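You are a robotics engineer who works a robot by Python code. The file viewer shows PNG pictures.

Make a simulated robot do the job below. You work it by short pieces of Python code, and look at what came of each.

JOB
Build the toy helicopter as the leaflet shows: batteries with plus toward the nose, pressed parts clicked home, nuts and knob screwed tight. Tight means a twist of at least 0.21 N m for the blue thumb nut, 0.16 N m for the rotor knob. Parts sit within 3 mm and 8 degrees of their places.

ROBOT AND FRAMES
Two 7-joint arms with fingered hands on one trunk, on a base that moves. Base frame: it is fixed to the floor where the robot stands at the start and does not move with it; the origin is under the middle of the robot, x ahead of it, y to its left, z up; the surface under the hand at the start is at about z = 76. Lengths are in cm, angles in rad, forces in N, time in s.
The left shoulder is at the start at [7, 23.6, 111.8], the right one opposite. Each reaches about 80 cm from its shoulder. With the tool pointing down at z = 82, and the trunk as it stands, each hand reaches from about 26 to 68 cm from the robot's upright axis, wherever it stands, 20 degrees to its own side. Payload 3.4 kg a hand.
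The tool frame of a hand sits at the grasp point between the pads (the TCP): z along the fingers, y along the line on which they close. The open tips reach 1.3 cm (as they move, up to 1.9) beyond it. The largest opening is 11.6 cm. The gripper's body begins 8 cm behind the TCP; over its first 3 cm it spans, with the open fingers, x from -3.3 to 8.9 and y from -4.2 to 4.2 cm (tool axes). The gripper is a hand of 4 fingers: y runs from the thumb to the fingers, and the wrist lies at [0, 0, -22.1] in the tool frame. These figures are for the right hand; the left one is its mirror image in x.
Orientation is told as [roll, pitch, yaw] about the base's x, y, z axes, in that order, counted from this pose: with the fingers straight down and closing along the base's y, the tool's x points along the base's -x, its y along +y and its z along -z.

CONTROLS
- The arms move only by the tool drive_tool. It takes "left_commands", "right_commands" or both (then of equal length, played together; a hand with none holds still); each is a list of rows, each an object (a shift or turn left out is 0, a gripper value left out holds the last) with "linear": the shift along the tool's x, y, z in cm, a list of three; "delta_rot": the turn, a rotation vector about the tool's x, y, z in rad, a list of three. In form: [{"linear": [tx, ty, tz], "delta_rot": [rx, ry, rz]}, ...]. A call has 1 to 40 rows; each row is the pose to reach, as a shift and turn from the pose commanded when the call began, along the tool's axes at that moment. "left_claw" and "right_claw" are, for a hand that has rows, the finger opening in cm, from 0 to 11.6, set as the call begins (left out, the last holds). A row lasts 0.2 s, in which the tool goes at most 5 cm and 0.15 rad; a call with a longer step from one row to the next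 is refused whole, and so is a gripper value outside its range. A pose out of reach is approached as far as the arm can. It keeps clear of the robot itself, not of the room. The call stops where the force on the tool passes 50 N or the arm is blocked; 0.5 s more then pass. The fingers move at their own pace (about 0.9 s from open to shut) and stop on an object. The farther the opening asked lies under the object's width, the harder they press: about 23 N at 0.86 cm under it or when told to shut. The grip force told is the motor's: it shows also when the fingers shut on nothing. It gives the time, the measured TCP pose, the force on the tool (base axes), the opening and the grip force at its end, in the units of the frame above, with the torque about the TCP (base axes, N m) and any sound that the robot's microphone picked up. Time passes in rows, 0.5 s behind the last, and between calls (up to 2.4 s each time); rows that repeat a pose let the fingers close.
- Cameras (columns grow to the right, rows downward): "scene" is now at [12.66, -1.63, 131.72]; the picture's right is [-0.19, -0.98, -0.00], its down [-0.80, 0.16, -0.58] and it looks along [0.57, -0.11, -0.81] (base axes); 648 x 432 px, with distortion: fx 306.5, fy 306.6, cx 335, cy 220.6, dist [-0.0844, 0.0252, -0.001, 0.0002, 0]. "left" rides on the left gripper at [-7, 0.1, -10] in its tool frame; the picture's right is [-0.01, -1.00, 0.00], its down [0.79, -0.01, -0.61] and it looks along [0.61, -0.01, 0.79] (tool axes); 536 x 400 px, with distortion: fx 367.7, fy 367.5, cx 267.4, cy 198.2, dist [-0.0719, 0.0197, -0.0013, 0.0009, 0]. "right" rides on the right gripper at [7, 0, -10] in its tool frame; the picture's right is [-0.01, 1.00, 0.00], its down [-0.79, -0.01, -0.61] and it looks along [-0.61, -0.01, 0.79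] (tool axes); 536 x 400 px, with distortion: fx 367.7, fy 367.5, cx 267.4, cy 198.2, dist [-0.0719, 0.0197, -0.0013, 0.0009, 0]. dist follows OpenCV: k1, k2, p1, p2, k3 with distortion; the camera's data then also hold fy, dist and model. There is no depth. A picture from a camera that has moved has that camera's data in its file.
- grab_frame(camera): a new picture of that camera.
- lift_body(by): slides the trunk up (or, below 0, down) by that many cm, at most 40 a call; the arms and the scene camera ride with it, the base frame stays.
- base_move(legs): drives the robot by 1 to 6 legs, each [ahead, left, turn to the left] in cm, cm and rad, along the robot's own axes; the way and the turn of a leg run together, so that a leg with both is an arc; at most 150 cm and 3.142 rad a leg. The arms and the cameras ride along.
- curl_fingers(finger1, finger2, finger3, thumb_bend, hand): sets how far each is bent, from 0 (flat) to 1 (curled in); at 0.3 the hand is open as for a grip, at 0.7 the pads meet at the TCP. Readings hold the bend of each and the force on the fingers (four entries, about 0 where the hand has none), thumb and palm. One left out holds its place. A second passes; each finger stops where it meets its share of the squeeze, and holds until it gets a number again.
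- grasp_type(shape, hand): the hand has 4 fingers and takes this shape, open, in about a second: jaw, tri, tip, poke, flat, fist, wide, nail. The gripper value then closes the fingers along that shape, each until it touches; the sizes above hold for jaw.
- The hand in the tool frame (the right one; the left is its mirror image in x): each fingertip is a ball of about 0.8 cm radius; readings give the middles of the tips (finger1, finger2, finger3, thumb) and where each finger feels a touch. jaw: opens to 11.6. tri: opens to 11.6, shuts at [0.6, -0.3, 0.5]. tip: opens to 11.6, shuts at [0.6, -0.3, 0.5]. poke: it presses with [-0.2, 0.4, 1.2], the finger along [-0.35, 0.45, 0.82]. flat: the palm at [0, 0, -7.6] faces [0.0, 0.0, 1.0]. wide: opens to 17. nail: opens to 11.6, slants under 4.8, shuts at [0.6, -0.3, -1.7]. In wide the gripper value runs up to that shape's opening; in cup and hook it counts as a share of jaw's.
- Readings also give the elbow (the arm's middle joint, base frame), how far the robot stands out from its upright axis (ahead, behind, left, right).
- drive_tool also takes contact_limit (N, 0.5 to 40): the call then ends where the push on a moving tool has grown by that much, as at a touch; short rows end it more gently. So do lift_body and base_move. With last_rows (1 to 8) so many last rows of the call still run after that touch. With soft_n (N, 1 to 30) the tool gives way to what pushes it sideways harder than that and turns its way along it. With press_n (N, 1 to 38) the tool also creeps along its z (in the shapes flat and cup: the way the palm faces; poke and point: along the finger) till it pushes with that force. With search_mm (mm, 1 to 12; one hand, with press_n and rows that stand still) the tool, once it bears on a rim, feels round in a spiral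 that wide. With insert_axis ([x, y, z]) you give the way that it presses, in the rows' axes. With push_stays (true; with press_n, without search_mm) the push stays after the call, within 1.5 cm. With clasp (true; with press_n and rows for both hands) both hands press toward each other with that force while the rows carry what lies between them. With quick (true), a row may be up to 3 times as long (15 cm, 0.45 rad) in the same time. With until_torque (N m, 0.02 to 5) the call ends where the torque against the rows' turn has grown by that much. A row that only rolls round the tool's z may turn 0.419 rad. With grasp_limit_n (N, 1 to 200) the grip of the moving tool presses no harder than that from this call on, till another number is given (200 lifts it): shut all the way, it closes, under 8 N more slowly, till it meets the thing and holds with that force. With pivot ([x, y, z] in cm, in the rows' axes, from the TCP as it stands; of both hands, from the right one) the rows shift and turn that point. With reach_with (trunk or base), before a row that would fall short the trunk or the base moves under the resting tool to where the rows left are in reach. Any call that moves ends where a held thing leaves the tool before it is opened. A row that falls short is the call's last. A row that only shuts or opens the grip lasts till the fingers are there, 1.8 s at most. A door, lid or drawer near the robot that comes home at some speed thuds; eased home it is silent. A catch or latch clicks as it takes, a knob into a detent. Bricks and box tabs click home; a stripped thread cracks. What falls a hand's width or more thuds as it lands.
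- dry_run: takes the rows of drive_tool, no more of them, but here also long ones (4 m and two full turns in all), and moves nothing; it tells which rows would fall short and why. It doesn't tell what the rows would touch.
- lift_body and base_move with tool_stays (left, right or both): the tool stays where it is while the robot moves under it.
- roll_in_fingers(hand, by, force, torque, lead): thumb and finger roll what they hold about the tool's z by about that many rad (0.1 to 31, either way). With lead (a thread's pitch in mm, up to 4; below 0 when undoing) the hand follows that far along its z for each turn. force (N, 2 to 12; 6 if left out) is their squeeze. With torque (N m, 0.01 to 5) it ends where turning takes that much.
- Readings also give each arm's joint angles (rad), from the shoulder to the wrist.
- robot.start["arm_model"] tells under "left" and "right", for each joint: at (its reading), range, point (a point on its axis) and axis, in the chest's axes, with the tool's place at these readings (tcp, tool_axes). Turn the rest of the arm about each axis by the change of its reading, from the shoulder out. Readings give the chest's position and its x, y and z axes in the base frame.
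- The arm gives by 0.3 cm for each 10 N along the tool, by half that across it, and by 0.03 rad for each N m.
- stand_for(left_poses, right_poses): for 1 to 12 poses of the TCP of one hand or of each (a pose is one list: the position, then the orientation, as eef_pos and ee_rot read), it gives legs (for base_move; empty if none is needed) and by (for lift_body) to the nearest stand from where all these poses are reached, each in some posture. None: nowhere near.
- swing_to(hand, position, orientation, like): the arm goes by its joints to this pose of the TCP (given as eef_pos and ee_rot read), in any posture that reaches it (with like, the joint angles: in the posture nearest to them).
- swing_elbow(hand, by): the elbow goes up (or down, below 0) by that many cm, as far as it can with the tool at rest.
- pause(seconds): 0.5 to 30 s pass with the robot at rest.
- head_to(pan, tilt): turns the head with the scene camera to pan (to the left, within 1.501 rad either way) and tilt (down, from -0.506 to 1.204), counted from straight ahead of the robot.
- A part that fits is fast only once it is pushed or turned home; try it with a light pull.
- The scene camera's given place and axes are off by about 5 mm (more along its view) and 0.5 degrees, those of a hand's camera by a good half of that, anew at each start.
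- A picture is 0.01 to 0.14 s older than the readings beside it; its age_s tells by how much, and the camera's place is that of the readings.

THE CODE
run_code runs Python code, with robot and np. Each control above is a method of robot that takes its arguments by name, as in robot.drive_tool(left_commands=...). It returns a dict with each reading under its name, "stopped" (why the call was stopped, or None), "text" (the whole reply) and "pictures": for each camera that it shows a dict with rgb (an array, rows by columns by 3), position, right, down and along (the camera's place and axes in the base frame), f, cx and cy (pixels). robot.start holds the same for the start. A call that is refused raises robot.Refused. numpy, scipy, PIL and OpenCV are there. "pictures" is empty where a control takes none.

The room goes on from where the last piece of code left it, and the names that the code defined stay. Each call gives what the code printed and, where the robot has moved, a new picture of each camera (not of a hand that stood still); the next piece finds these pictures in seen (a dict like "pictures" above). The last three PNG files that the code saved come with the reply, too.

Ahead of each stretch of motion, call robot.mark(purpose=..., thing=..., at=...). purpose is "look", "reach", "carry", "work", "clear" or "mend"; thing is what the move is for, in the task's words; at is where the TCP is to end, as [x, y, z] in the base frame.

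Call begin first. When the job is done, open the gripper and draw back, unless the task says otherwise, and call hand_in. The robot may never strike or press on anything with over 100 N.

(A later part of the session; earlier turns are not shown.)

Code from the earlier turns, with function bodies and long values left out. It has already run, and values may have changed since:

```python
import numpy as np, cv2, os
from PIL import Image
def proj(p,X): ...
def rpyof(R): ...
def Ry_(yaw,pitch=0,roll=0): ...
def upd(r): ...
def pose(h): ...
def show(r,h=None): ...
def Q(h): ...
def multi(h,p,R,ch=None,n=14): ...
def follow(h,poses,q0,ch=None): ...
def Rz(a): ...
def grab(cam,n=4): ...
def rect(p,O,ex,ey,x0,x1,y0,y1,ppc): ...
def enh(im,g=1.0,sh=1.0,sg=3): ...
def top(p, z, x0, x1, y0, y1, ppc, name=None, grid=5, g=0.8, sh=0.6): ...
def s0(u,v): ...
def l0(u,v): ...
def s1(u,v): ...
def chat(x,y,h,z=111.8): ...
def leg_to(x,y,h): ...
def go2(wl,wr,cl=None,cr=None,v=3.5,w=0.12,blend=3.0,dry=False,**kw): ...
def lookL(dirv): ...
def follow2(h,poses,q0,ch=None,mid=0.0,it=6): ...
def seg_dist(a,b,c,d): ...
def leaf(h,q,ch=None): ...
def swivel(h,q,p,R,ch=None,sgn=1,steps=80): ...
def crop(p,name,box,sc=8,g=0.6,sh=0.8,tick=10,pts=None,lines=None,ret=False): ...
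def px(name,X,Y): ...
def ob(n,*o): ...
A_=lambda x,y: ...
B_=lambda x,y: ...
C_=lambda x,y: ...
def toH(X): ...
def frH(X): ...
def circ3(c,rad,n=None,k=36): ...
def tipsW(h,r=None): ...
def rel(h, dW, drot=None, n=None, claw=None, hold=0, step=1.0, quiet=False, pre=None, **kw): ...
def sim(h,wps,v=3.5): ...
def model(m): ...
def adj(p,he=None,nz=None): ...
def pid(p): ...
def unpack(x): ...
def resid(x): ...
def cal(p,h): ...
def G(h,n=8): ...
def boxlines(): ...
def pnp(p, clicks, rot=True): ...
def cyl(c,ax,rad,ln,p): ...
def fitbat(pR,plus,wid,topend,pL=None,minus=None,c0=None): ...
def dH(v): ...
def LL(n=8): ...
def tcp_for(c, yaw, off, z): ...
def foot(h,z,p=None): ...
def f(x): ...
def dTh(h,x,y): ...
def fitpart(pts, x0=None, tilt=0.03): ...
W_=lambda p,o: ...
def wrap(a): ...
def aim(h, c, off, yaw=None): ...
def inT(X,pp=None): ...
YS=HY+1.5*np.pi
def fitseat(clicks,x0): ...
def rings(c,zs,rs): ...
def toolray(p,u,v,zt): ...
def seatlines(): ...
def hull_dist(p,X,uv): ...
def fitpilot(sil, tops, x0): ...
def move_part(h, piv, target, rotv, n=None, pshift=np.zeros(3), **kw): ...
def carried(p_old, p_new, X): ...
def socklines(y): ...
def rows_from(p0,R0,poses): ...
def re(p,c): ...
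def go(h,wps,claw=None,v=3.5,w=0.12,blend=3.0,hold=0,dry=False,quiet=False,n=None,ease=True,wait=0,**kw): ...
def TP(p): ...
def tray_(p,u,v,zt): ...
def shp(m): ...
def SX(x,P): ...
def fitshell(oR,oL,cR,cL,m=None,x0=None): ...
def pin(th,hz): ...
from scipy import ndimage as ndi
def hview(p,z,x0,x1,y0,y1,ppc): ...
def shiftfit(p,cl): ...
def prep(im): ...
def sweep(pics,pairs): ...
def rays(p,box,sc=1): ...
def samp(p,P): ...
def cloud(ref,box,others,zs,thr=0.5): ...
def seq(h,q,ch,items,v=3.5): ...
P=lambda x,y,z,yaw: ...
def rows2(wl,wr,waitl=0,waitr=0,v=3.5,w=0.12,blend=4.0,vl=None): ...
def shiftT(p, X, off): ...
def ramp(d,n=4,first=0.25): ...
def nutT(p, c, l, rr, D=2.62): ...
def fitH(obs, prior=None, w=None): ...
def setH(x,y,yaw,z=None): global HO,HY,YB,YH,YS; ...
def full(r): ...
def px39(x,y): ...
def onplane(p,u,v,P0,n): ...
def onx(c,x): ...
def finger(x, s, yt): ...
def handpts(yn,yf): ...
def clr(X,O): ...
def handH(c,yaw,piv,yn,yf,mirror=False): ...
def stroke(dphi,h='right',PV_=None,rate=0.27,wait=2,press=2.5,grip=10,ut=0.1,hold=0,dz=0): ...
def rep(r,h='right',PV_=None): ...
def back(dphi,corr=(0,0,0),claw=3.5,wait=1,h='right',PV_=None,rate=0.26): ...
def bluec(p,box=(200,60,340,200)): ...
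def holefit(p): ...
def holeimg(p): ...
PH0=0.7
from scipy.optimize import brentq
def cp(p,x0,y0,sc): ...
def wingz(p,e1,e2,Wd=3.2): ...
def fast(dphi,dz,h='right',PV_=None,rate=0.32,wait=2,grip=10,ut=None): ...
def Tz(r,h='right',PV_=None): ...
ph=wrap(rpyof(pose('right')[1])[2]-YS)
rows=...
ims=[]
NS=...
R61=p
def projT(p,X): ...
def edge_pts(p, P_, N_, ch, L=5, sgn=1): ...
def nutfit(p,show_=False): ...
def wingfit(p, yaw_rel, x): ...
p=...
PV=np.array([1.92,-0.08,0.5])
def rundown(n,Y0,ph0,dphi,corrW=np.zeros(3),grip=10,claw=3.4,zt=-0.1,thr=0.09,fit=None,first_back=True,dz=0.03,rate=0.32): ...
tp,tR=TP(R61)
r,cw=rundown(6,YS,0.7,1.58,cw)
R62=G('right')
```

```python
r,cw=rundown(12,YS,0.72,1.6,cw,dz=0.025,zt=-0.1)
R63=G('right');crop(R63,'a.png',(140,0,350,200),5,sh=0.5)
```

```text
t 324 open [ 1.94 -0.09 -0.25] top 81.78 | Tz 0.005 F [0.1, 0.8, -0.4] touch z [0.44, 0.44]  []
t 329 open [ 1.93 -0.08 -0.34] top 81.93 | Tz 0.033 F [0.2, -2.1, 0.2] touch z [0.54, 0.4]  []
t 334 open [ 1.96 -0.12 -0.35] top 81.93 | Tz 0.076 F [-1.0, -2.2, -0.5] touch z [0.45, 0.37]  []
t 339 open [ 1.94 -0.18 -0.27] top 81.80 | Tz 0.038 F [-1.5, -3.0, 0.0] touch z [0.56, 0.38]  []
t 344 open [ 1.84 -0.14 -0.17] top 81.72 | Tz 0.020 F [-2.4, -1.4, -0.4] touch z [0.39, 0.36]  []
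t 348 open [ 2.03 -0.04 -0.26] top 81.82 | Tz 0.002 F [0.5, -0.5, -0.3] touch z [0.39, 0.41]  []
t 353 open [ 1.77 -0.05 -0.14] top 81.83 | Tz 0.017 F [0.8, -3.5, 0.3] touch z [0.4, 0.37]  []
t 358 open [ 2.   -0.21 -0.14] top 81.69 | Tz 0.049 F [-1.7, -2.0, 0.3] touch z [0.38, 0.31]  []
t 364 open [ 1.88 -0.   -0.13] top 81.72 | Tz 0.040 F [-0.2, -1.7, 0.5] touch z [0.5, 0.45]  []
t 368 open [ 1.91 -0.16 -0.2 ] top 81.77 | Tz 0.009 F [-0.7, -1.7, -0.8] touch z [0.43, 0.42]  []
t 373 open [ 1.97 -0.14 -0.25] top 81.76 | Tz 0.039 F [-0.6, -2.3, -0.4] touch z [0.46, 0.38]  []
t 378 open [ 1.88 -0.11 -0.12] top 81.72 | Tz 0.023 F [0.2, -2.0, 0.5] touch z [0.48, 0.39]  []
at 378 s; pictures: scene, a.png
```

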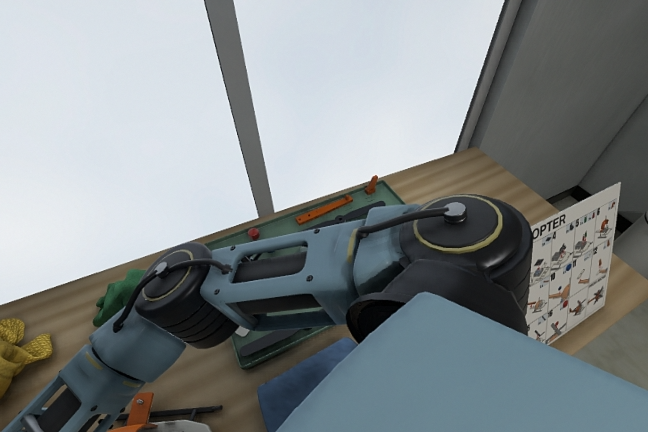

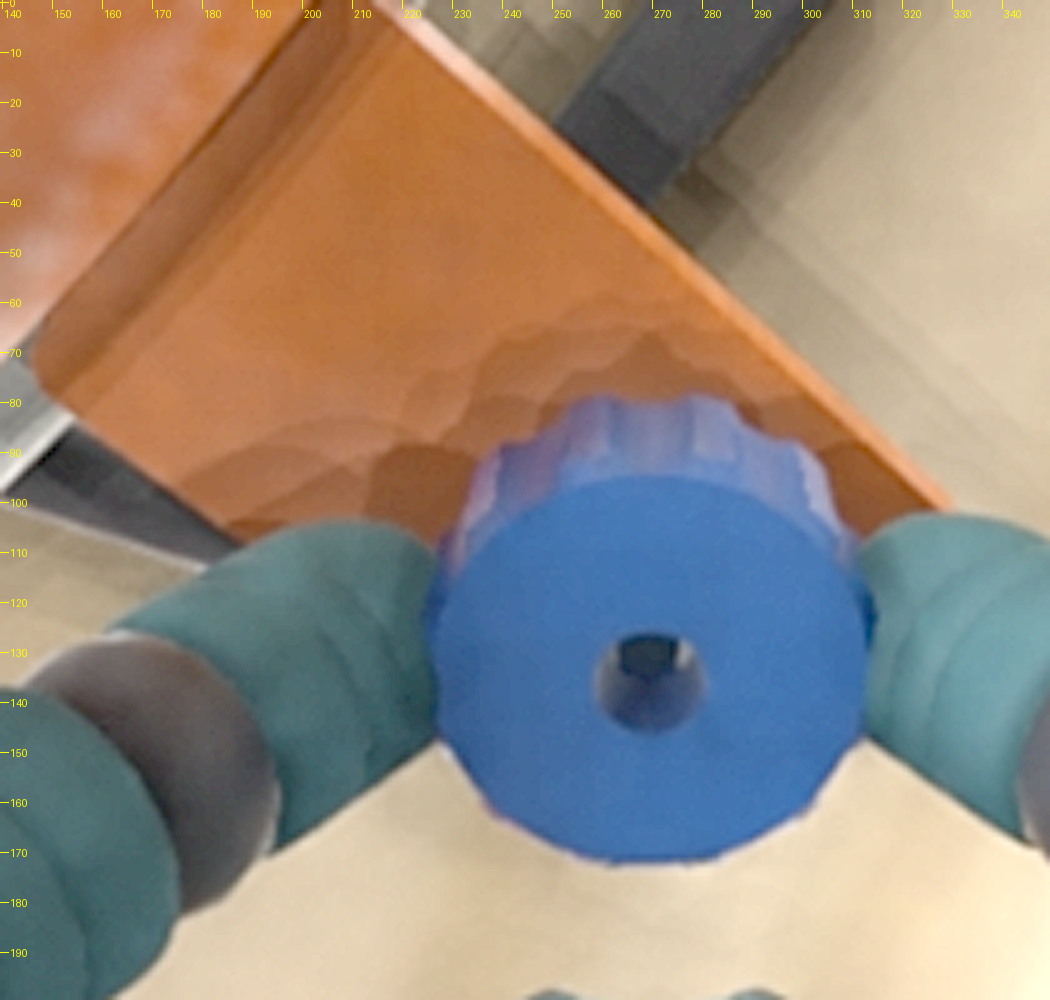

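```python
def ribs(p):
    x=nutfit(p);t=np.radians(np.arange(-50,50.1,0.5));im=p['rgb'].astype(float);bl=im[...,2]-im[...,0];rows_=[]
    # outline radius of the nut's foot on the camera side
    hc=projT(p,x+[0,0,1.1]);uv=projT(p,x+[0,0,1.1]+1.34*np.c_[np.cos(t),np.sin(t),0*t]);n=uv-hc;n/=np.linalg.norm(n,axis=1)[:,None]
    E=edge_pts(p,uv,n,bl,L=5,sgn=-1);rr=((E-uv)*n).sum(1);rr=rr-np.polyval(np.polyfit(t,rr,2),t)
    best=max([(abs((rr*np.exp(-1j*N*t)).sum()),N) for N in range(9,17)]);N=12
    return round(float(-np.angle((rr*np.exp(-1j*N*t)).sum())/N),3),best[1]
print('shut',ribs(R63),'yaw',rpyof(TP(R63)[1])[2])
r=back(1.35,corr=pose('right')[1].T@cw,claw=3.4,rate=0.34);p=G('right',4);print('after back',ribs(p),'yaw',rpyof(TP(p)[1])[2]);Pa=p
r=fast(1.35,0.025,rate=0.34);p=G('right',4);print('after turn',ribs(p),'yaw',rpyof(TP(p)[1])[2]);Pb=p
Image.fromarray(np.hstack([crop(q,None,(210,60,330,180),4,sh=0.5,ret=True) for q in (R63,Pa,Pb)])).save('d.png')
```

```text
shut (-0.253, 12) yaw 1.7055019665296345
after back (0.054, 12) yaw 3.060706736335119
after turn (-0.076, 12) yaw 1.709910186423556
at 383 s; pictures: scene, d.png
```

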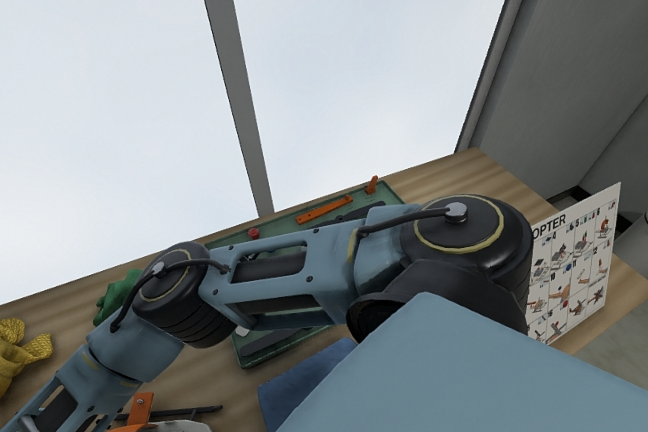

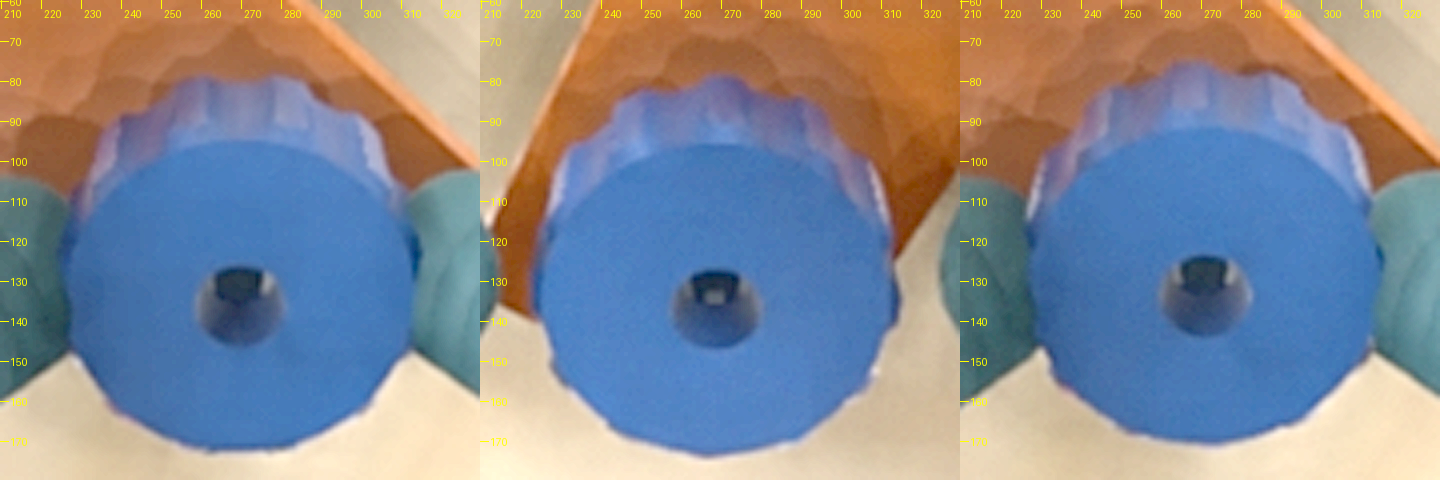

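```python
r=back(1.6,claw=3.4,rate=0.32);p=G('right',4);print('after back',ribs(p),'yaw',rpyof(TP(p)[1])[2])
r=fast(0.64,0.01,rate=0.32);p=G('right',4);print('after 0.64',ribs(p),'yaw',rpyof(TP(p)[1])[2],Tz(r),r['right_finger forces'])
r=fast(0.96,0.01,rate=0.32,wait=0);p=G('right',4);print('after 0.96',ribs(p),'yaw',rpyof(TP(p)[1])[2],Tz(r),r['right_finger forces'])
R64=p
```

```text
after back (-0.049, 12) yaw -2.9728653647019696
after 0.64 (-0.175, 12) yaw 2.661146038406483 -0.020843373331179218 [4.3, 0.0, 0.1, 0.1, 3.0, 0.0]
after 0.96 (-0.235, 12) yaw 1.704476320745937 0.04313512489713904 [8.2, 0.0, 0.0, 0.0, 6.8, 0.1]
at 388 s; pictures: scene
```

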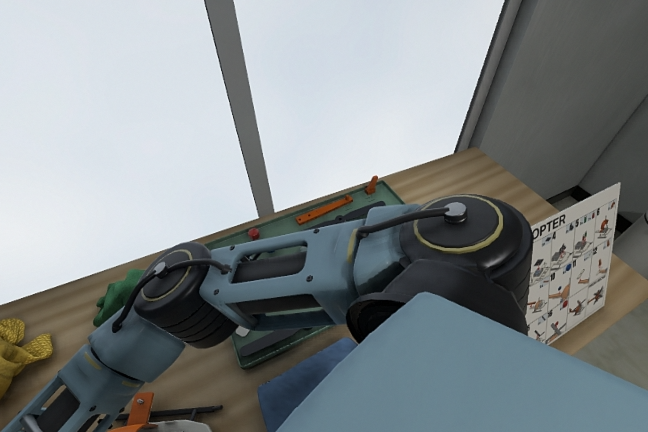

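```python
def fast(dphi,dz,h='right',PV_=None,rate=0.32,wait=2,grip=200,ut=None,claw=1.3):
    n=int(np.ceil(abs(dphi)/rate))
    rows=[dict(linear=[0,0,0])]*wait+[dict(linear=[0,0,float(dz*k/n)],delta_rot=[0,0,float(dphi*k/n)]) for k in range(1,n+1)]
    a={h+'_commands':rows,h+'_claw':claw,'pivot':list(map(float,PV if PV_ is None else PV_)),'quick':True,'grasp_limit_n':grip}
    if ut:a['until_torque']=ut
    return upd(robot.drive_tool(**a))
r=back(1.6,claw=3.3,rate=0.32);p=G('right',4);t0=r['time_s'];print('after back',ribs(p),nutfit(p).round(2))
r=fast(0.8,0.015,rate=0.27,wait=3);p=G('right',4);print('after 0.8',ribs(p),Tz(r),r['right_finger forces'],r['right_fingertips'],r['time_s']-t0,r['left_finger forces'])
r=fast(0.8,0.015,rate=0.27,wait=0);p=G('right',4);print('after 0.8',ribs(p),Tz(r),r['right_finger forces'])
R64=p
```

```text
after back (-0.206, 12) [ 1.93 -0.09 -0.2 ]
after 0.8 (0.238, 12) 0.011744207039391963 [14.5, 0.0, 0.1, 0.0, 15.0, 0.0] [[1.9, 1.9, 0.54], [-1.96, 0.49, 0.03], [-1.86, -0.55, -0.01], [1.81, -1.81, 0.44]] 1.900000000000034 [11.8, 13.8, 11.1, 0.1, 13.6, 0.0]
after 0.8 (0.239, 12) 0.008846490286906188 [14.5, 0.1, 0.0, 0.0, 14.8, 0.0]
at 394 s; pictures: scene
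```

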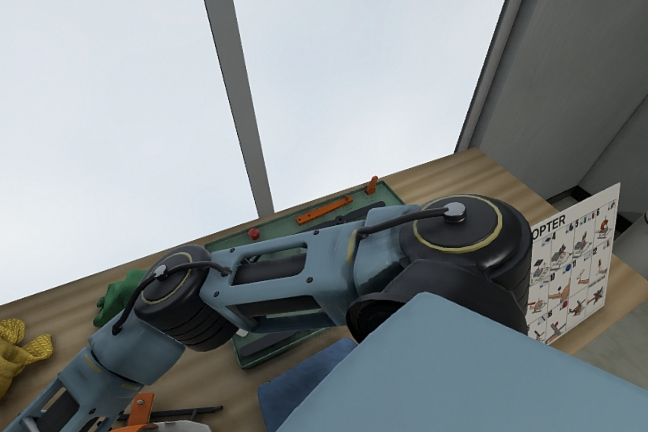

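```python
r=back(1.6,claw=3.3,rate=0.32);t0=r['time_s'];print(r['right_fingertips'],r['right_finger forces'])
r=upd(robot.drive_tool(right_commands=[dict(linear=[0,0,0],delta_rot=[0,0,0.02])],right_claw=1.3,pivot=list(map(float,PV)),quick=True));print(r['time_s']-t0,r['right_fingertips'],r['right_finger forces'],r['right_gripper_width'])
p=G('right',2);print(ribs(p))
r=fast(1.58,0.03,wait=0);p=G('right',4);print('after',ribs(p),Tz(r),r['right_finger forces'],nutfit(p).round(2));R64=p
Image.fromarray(holeimg(p)[0]).save('d.png')
```

```text
[[1.95, 2.51, 0.48], [-1.91, 2.34, 0.4], [-1.88, -2.39, 0.31], [1.75, -2.45, 0.57]] [0.0, 0.0, 0.1, 0.1, 0.0, 0.0]
0.6999999999999886 [[1.92, 2.09, 0.51], [-1.84, 1.78, 0.54], [-1.91, -1.59, 0.41], [1.83, -2.02, 0.41]] [0.2, 0.0, 0.1, 0.1, 0.3, 0.0] 2.38
(0.253, 12)
after (0.205, 12) 0.0431503122731966 [21.8, 0.1, 0.0, 0.0, 20.1, 0.0] [ 1.9  -0.08 -0.24]
at 398 s; pictures: scene, right, d.png
```

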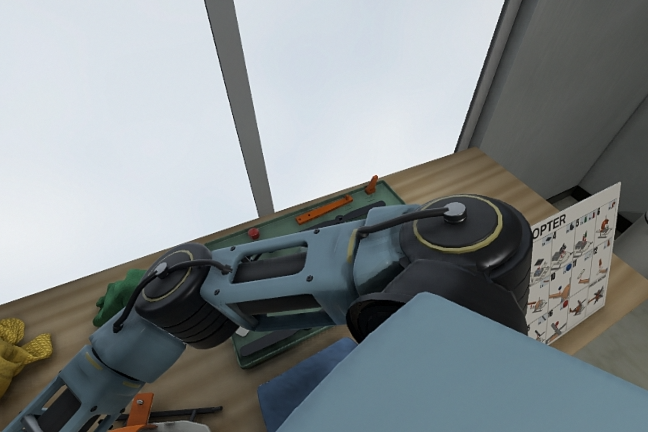

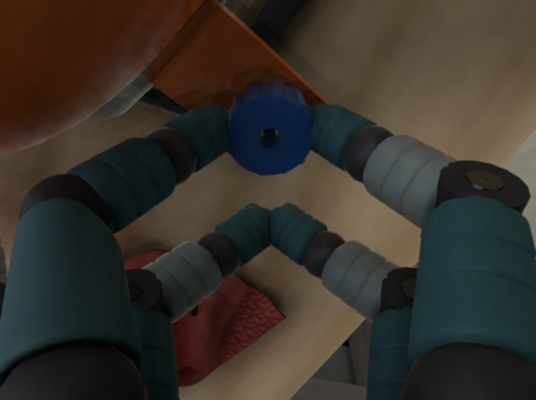

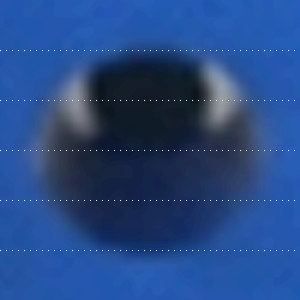

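```python
x=nutfit(R64);print(x)
RD=0.85;TH=np.array([1.9,-4.33,1.08])   # thumb's lowest point at opening 7
def to_dial(x,th0=np.pi,gap=0.45):
    d=x+RD*np.array([np.cos(th0),np.sin(th0),0])-TH-[0,0,gap]
    rows=[dict(linear=[0,0,0]),dict(linear=[0,0,float(d[2]*0.5)]),dict(linear=[0,float(d[1]*0.1),float(d[2])])]+[dict(linear=list(map(float,[d[0]*k,d[1]*k,d[2]]))) for k in (0.45,0.8,1)]
    return upd(robot.drive_tool(right_commands=rows,right_claw=7)),d
robot.mark(purpose='work',thing='blue thumb nut (right wing)',at=list(map(float,pose('right')[0]+pose('right')[1]@(x-TH))))
r,dD=to_dial(x);show(r,'right');print(r['right_fingertips'],r['right_finger forces'])
R65=G('right');crop(R65,'a.png',(20,10,260,220),5,sh=0.5)
```

```text
[ 1.904 -0.077 -0.242]
right pos [33.8, 13.06, 83.27] rot [0.002, 0.001, 1.714] F [0.3, 0.4, -1.0] T [0.05, 0.05, -0.01] w 6.87 gf 0.1
  t 401.1 stopped: None ["right joints allow a turn about the tool's z of: [1.222, -4.887]"]
[[1.94, 4.32, 0.5], [-1.89, 4.25, 0.48], [-1.87, -4.38, 0.44], [1.88, -4.26, 0.6]] [0.0, 0.0, 0.0, 0.0, 0.1, 0.1]
at 401 s; pictures: scene, right, a.png
```

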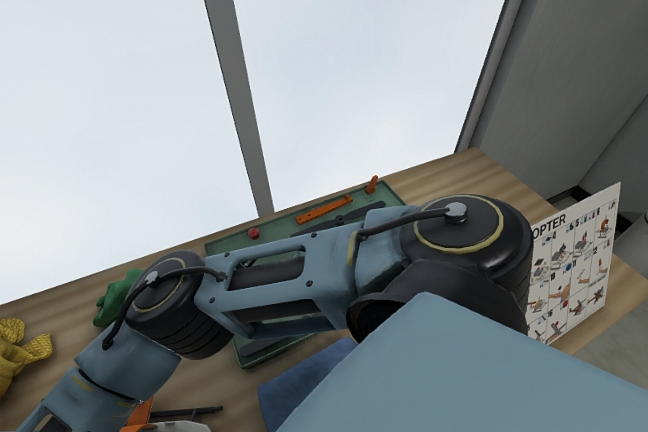

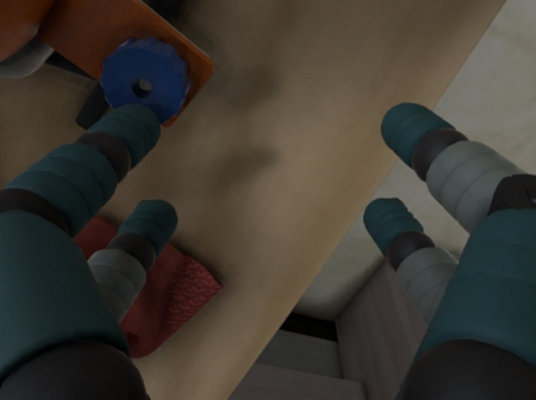

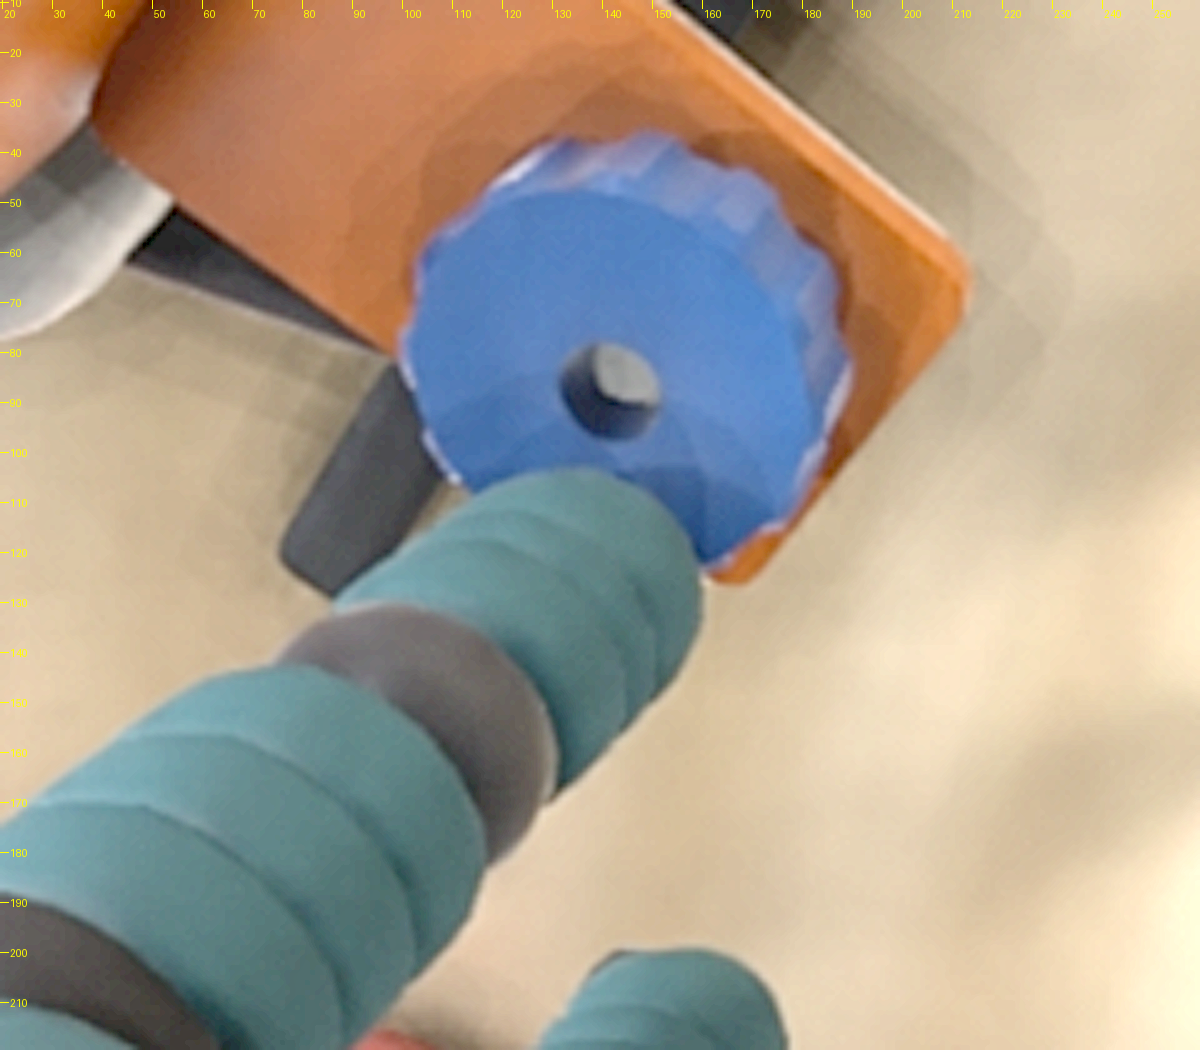

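```python
xn=tray_(R65,*A_(610,391)[1:],1.52);print(xn)
def dial(turns,c,press=6,RC=0.9,th0=np.pi,per=8,lead=3,dz=0.0):
    # c: nut's axis relative to the fingertip (tool x,y) at the call's start
    n=int(round(turns*per));P_=lambda t:[float(c[0]+RC*np.cos(t)),float(c[1]+RC*np.sin(t)),float(dz)]
    rows=[dict(linear=P_(th0))]*lead+[dict(linear=P_(th0+2*np.pi*k/per)) for k in range(1,n+1)]
    return upd(robot.drive_tool(right_commands=rows,press_n=press))
c=xn[:2]-np.array([1.9,-4.33]);print(c)
r=dial(2,c,lead=5,dz=0.3);show(r,'right');print(r.get('right_touch'),r['right_finger forces'],r['left_force'])
R66=G('right');crop(R66,'b.png',(20,10,260,220),5,sh=0.5)
```

```text
[ 2.86  -4.217  1.52 ]
[0.96  0.113]
right pos [33.69, 12.91, 82.84] rot [-0.009, 0.014, 1.702] F [-0.1, -3.9, 9.4] T [-0.15, -0.41, -0.14] w 6.78 gf 0.0
  t 405.9 stopped: None ["right joints allow a turn about the tool's z of: [1.222, -4.887]"]
[None, None, None, [1.65, -4.58, 1.31]] [0.1, 0.0, 0.0, 0.0, 8.4, 0.1] [1.0, 1.8, -0.1]
at 406 s; pictures: scene, right, b.png
```

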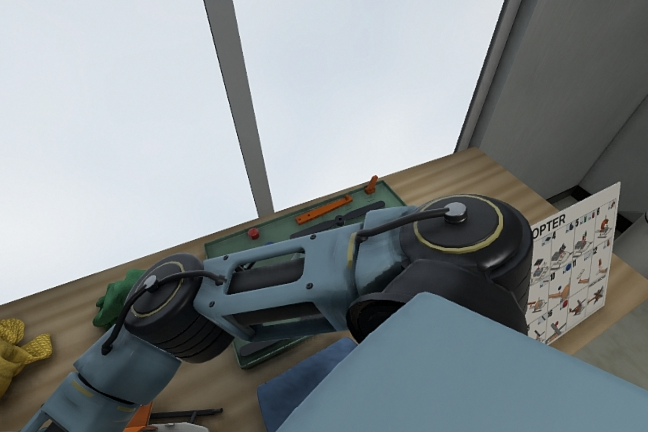

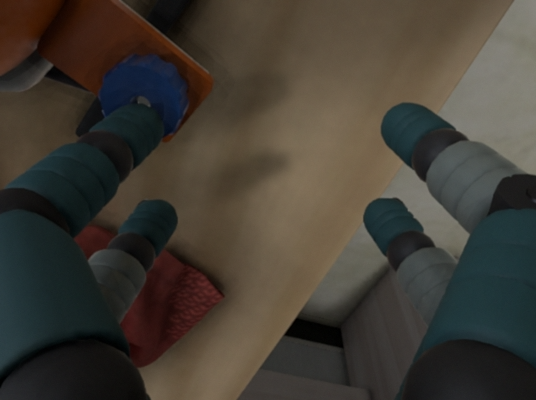

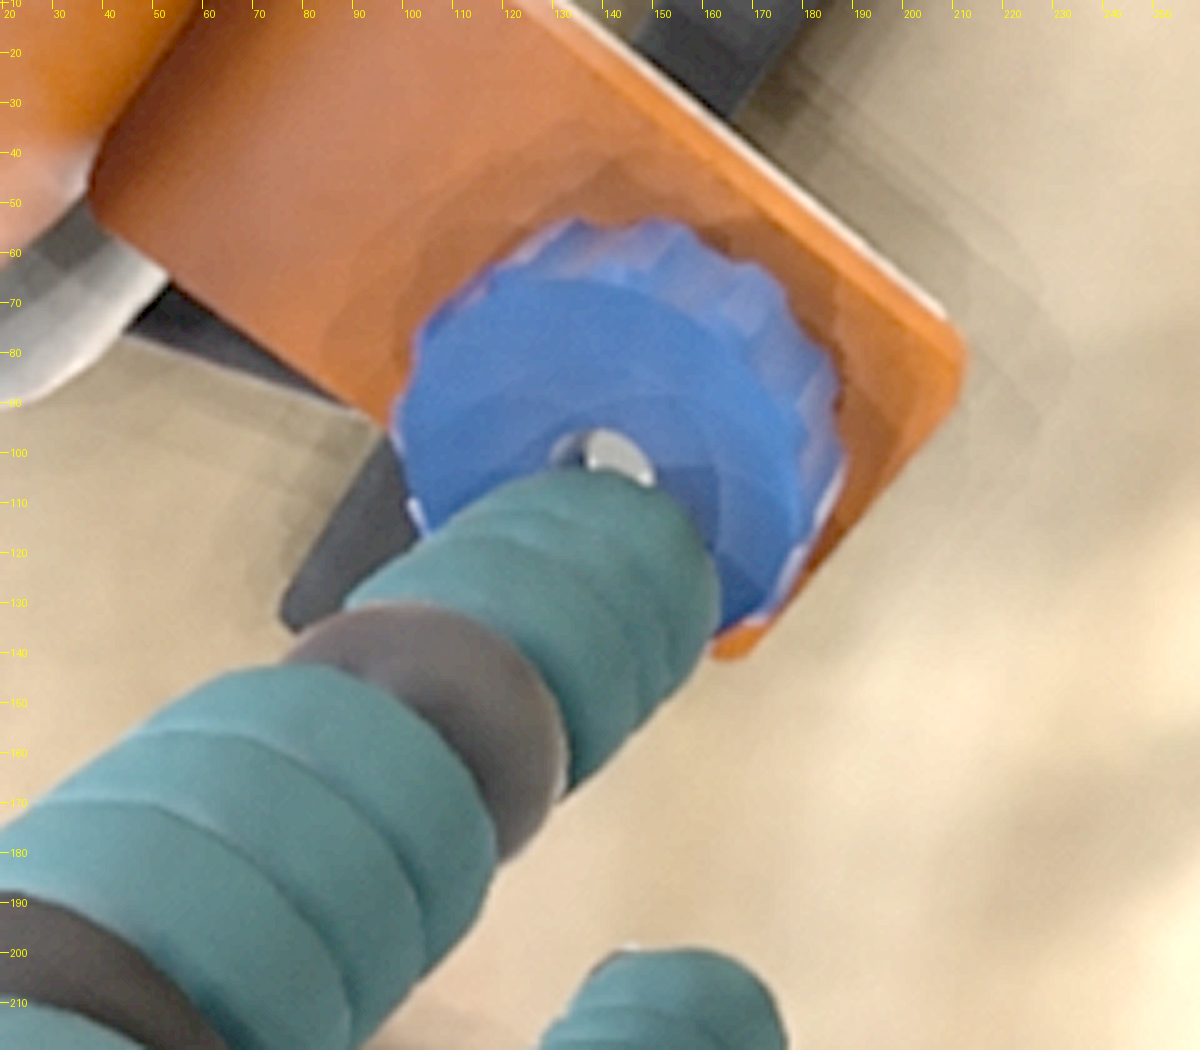

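```python
xn=tray_(R66,*B_(602,480)[1:],1.25);print(xn)
tp,tR=TP(R66);p0,R0=pose('right');nW=p0+R0@xn
Rg=Ry_(YS+0.72);tg=nW-Rg@np.array([1.92,-0.08,1.6])
robot.mark(purpose='work',thing='blue thumb nut (right wing)',at=list(map(float,tg-[0,0,1.7])))
r=go('right',[(p0+[0,0,0.6],R0),(tg,Rg)],claw=3.6,v=1.2,w=0.145,blend=1)
R67=G('right');x=nutfit(R67);print(x);crop(R67,'a.png',(190,10,370,190),5,sh=0.5)
```

```text
[ 2.36  -4.299  1.25 ]
right pos [36.34, 10.99, 83.01] rot [-0.006, -0.014, -2.969] F [0.3, 0.5, 0.3] T [-0.02, 0.02, -0.01] w 3.56 gf 0.0
  t 409.1 stopped: None ["right joints allow a turn about the tool's z of: [2.793, -3.142]"]
[1.953 0.06  1.353]
at 409 s; pictures: scene, right, a.png
```

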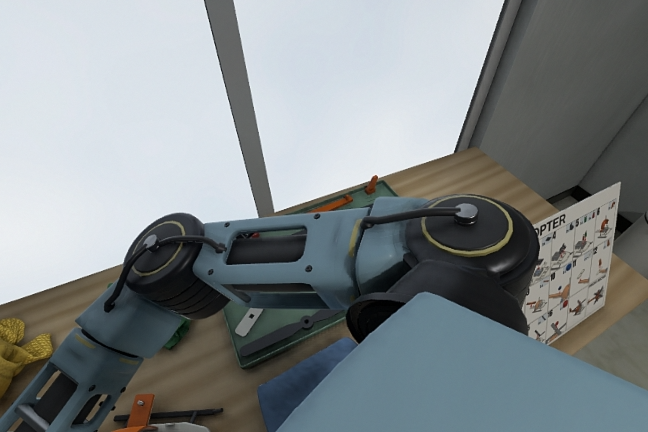

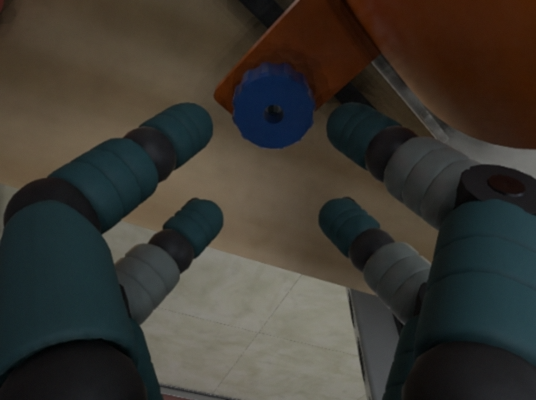

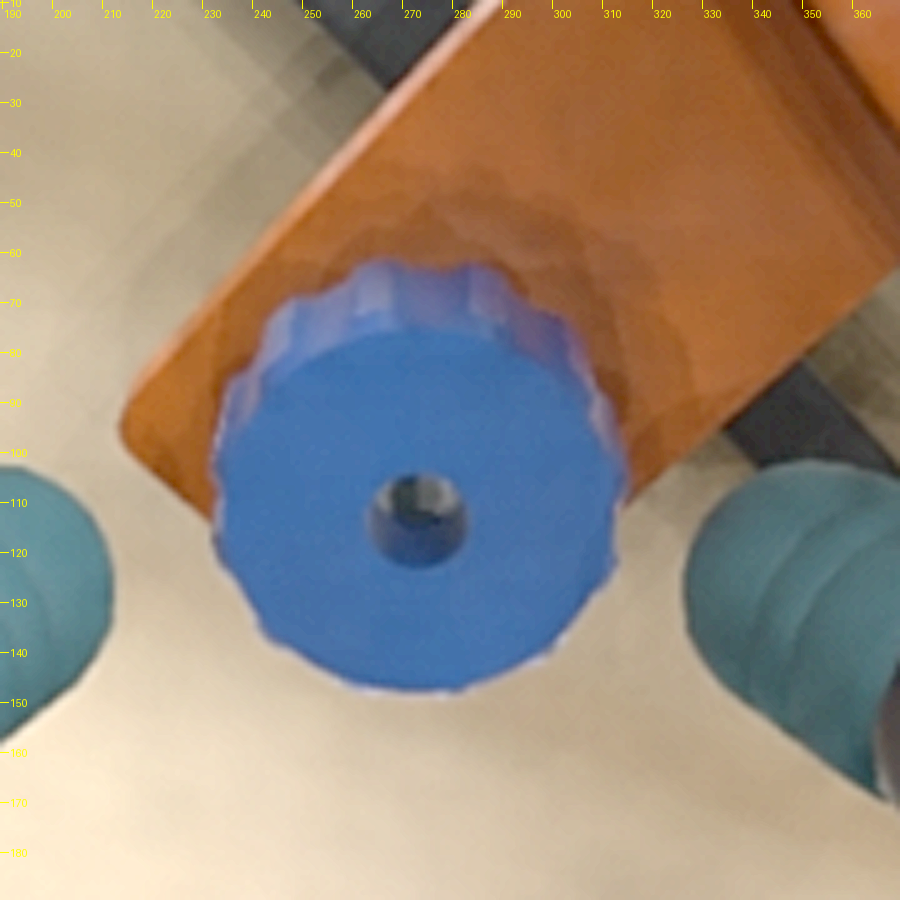

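```python
p0,R0=pose('right');nW=p0+R0@x
r=go('right',[(nW-Rg@np.array([1.92,-0.08,-0.12]),Rg)],claw=3.2,v=0.8,n=2)
def rundown(n,Y0,ph0,dphi,corrW=np.zeros(3),grip=13,claw=3.2,zt=-0.1,thr=0.09,fit=None,first_back=True,dz=0.025,rate=0.32,wait=4,ut=0.13,cl=1.3):
    fit=fit or nutfit
    for i in range(n):
        if first_back or i:
            p_,R_=pose('right');ph=(rpyof(R_)[2]-Y0-ph0)%(-2*np.pi)
            r=back(-ph,corr=R_.T@corrW,claw=claw,rate=rate)
        p=G('right',2);x=fit(p);tp,tR=TP(p);e=x-[PV[0],PV[1],zt];e[2]=np.clip(e[2]*0.3,-0.1,0.1)
        corrW=tR@e*0.8 if np.linalg.norm(e)>0.08 else np.zeros(3)
        try: ph0_=ribs(p)[0]
        except Exception: ph0_=0
        r=fast(dphi,dz,grip=grip,rate=rate,wait=wait,ut=ut,claw=cl);tz=Tz(r);t_=r.get('right_touch')
        p2=G('right',2)
        try: lag=round(((ph0_-ribs(p2)[0])+0.1)%(np.pi/6)-0.1,2)
        except Exception: lag=None
        print('t %.0f open'%r['time_s'],x.round(2),'top %.2f'%(tp+tR@x)[2],'| lag',lag,'Tz %.3f'%tz,'F',r['right_force'],'ff',r['right_finger forces'][0],'touch z',[t[2] for t in t_ if t] if t_ else None,r['stopped'] or '',[l for l in r['text'].split('\n') if 'heard' in l])
        if tz>thr or r['stopped'] or (t_ and max(t[2] for t in t_ if t)>0.8):break
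    return r,corrW
r,cw=rundown(8,YS,0.72,1.6,first_back=False)
R68=G('right');crop(R68,'a.png',(140,0,350,200),5,sh=0.5)
```

```text
right pos [36.27, 10.81, 81.43] rot [-0.007, 0.007, -2.979] F [0.6, 0.1, 0.0] T [-0.01, -0.01, 0.01] w 2.97 gf 0.1
  t 410.1 stopped: None ["right joints allow a turn about the tool's z of: [2.793, -3.316]"]
t 413 open [ 1.97 -0.17 -0.19] top 81.50 | lag 0.07 Tz 0.093 F [-0.9, -1.7, 0.2] ff 12.7 touch z [0.46, 0.37]  []
at 413 s; pictures: scene, right, a.png
```

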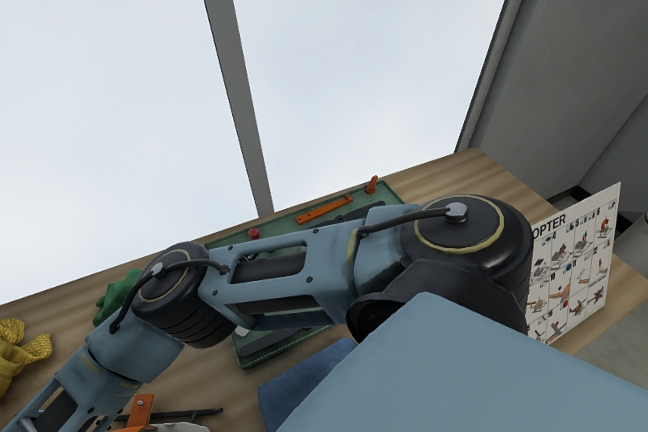

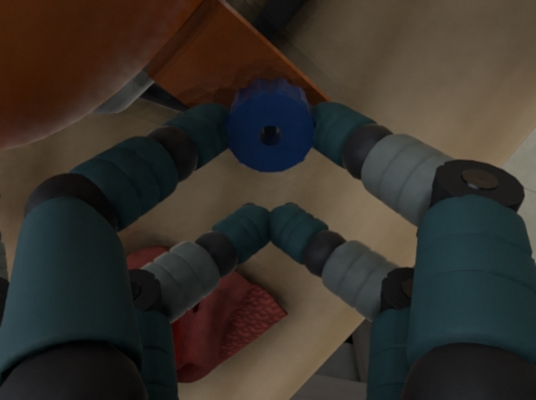

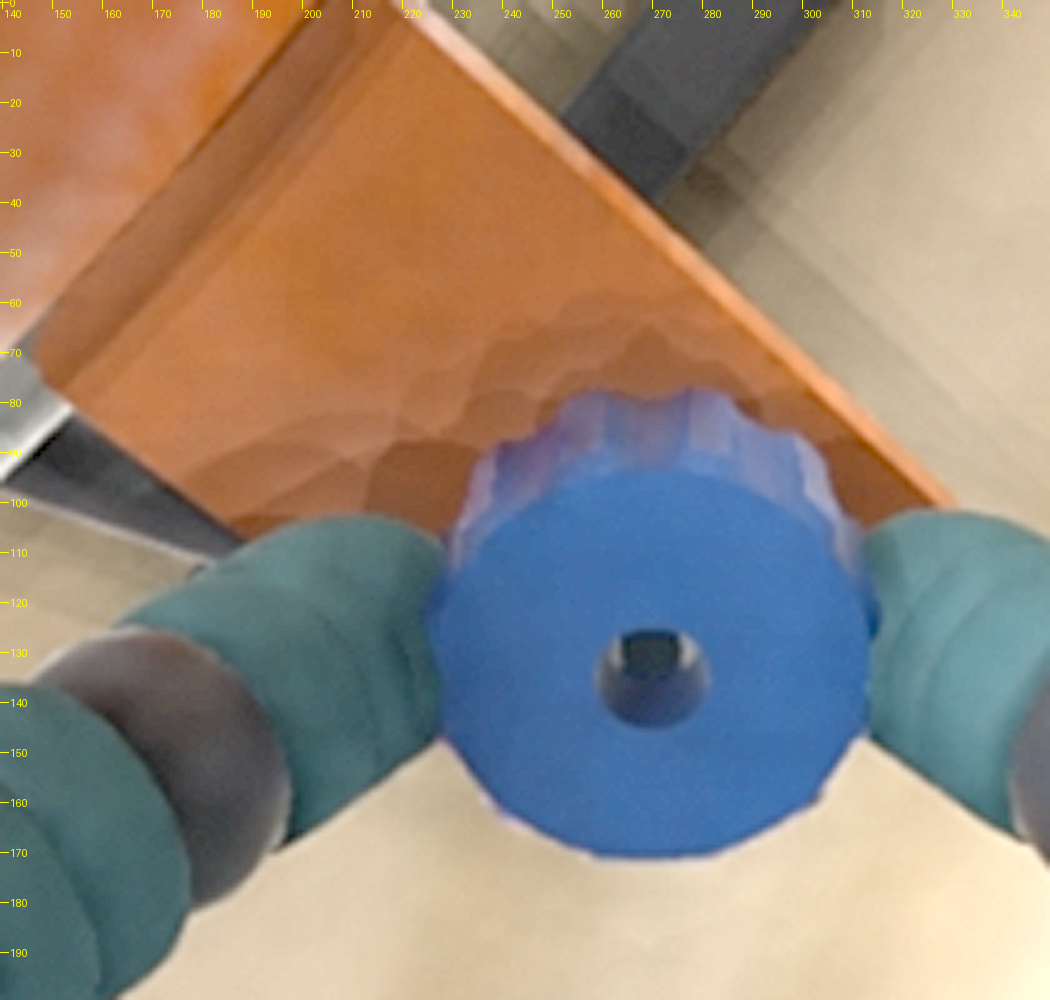

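```python
r,cw=rundown(8,YS,0.72,1.6,cw,thr=0.115)
R69=G('right');crop(R69,'a.png',(140,0,350,200),5,sh=0.5)
```

```text
t 418 open [ 1.91 -0.03 -0.25] top 81.60 | lag 0.21 Tz 0.110 F [-0.3, -0.9, 0.3] ff 12.0 touch z [0.42, 0.33] stopped in row 9 (right hand): the torque grew by the amount asked; the commanded pose is now the measured one []
at 418 s; pictures: scene, right, a.png
```

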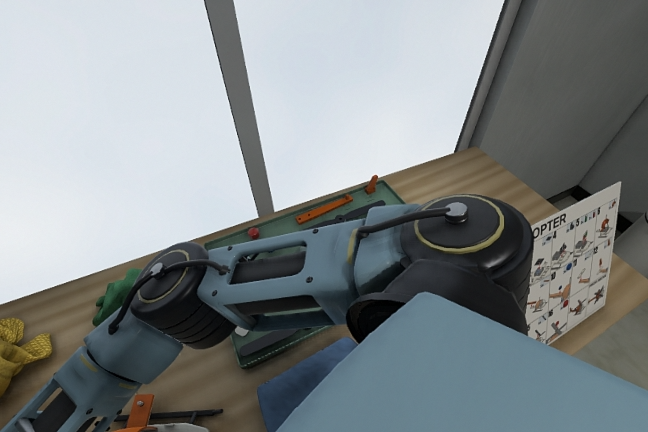

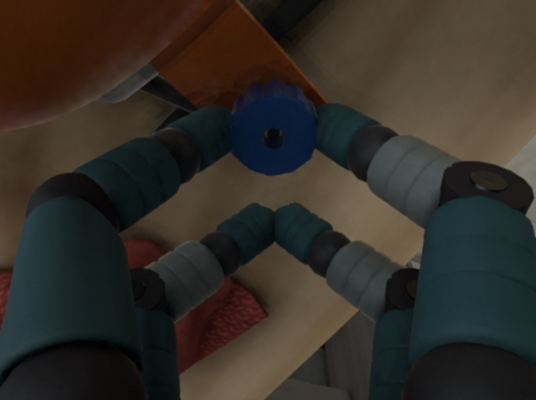

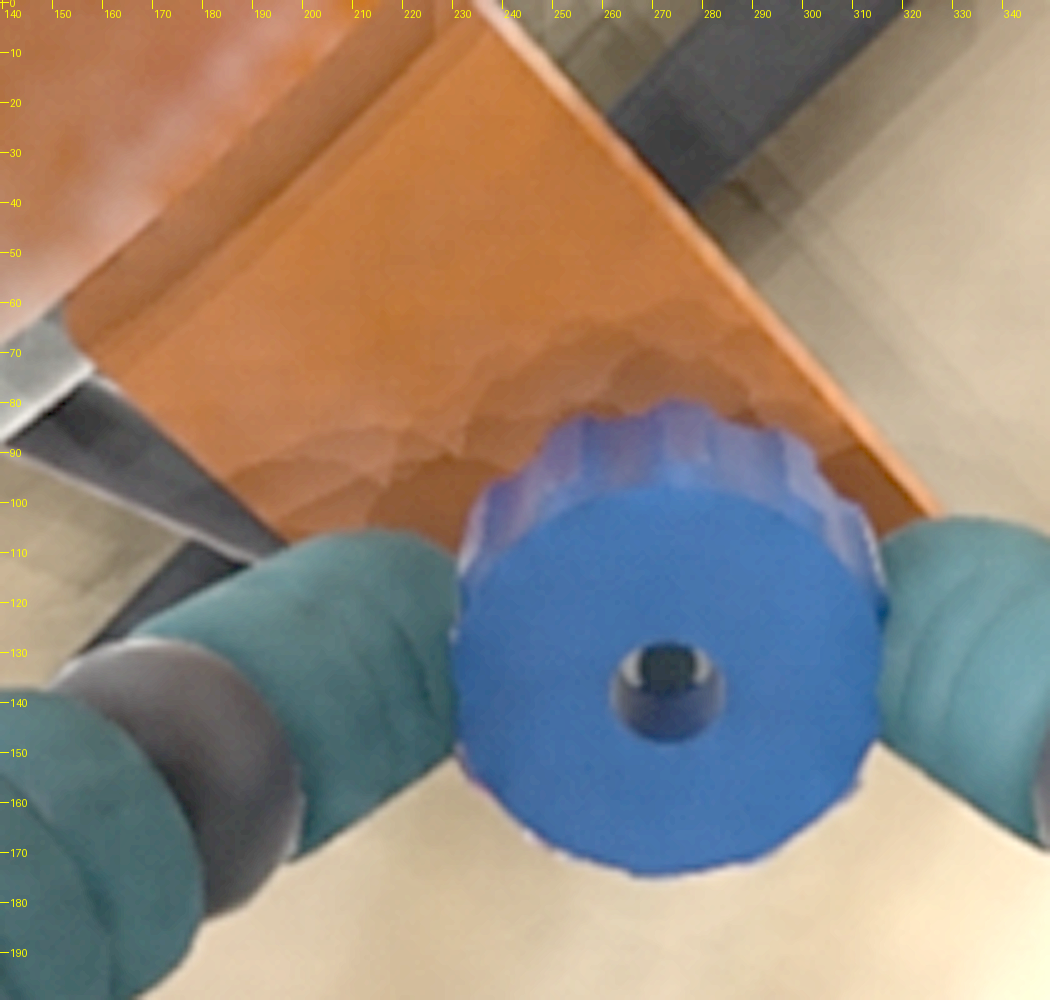

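```python
def tighten(Y0,ph0,dphi,corrW,ut,rate=0.1,claw=3.2,first_back=True,fit=None,wait=3):
    fit=fit or nutfit
    if first_back:
        p_,R_=pose('right');ph=(rpyof(R_)[2]-Y0-ph0)%(-2*np.pi);r=back(-ph,corr=R_.T@corrW,claw=claw,rate=0.32)
    p=G('right',3);x=fit(p);a0=ribs(p)[0];y0=rpyof(pose('right')[1])[2]
    r=stroke(dphi,rate=rate,wait=wait,press=None,grip=200,ut=ut)
    p2=G('right',3);turned=wrap(y0-rpyof(pose('right')[1])[2])
    print('open',x.round(2),'shut',fit(p2).round(2),'turned %.2f'%turned,'lag',round(((a0-ribs(p2)[0])+0.1)%(np.pi/6)-0.1,2));rep(r);print(r.get('right_touch'),r['right_wrist_torque'],'left',r['left_force'],r['left_wrist_torque'])
    return r,p2
r,R70=tighten(YS,0.72,1.6,cw,0.26)
crop(R70,'a.png',(140,0,350,200),5,sh=0.5)
```

```text
open [ 1.79 -0.2  -0.23] shut [ 1.25 -0.21 -0.24] turned 0.50 lag -0.08
t 424.0 piv [38.63 11.22 80.84] yaw 2.80 F [ 3.4  0.7 -0.1] Tz 0.148 ff [20.1, 0.0, 0.0, 0.0, 19.6, 0.0] stop stopped in row 9 (right hand): the torque grew by the amount asked; the commanded pose is now the measured one []
[[1.56, 1.06, 0.32], None, None, [1.66, -1.34, 0.32]] [-0.03, 0.0, 0.18] left [-1.2, -0.8, 0.1] [0.02, -0.02, -0.14]
at 424 s; pictures: scene, right, a.png
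```

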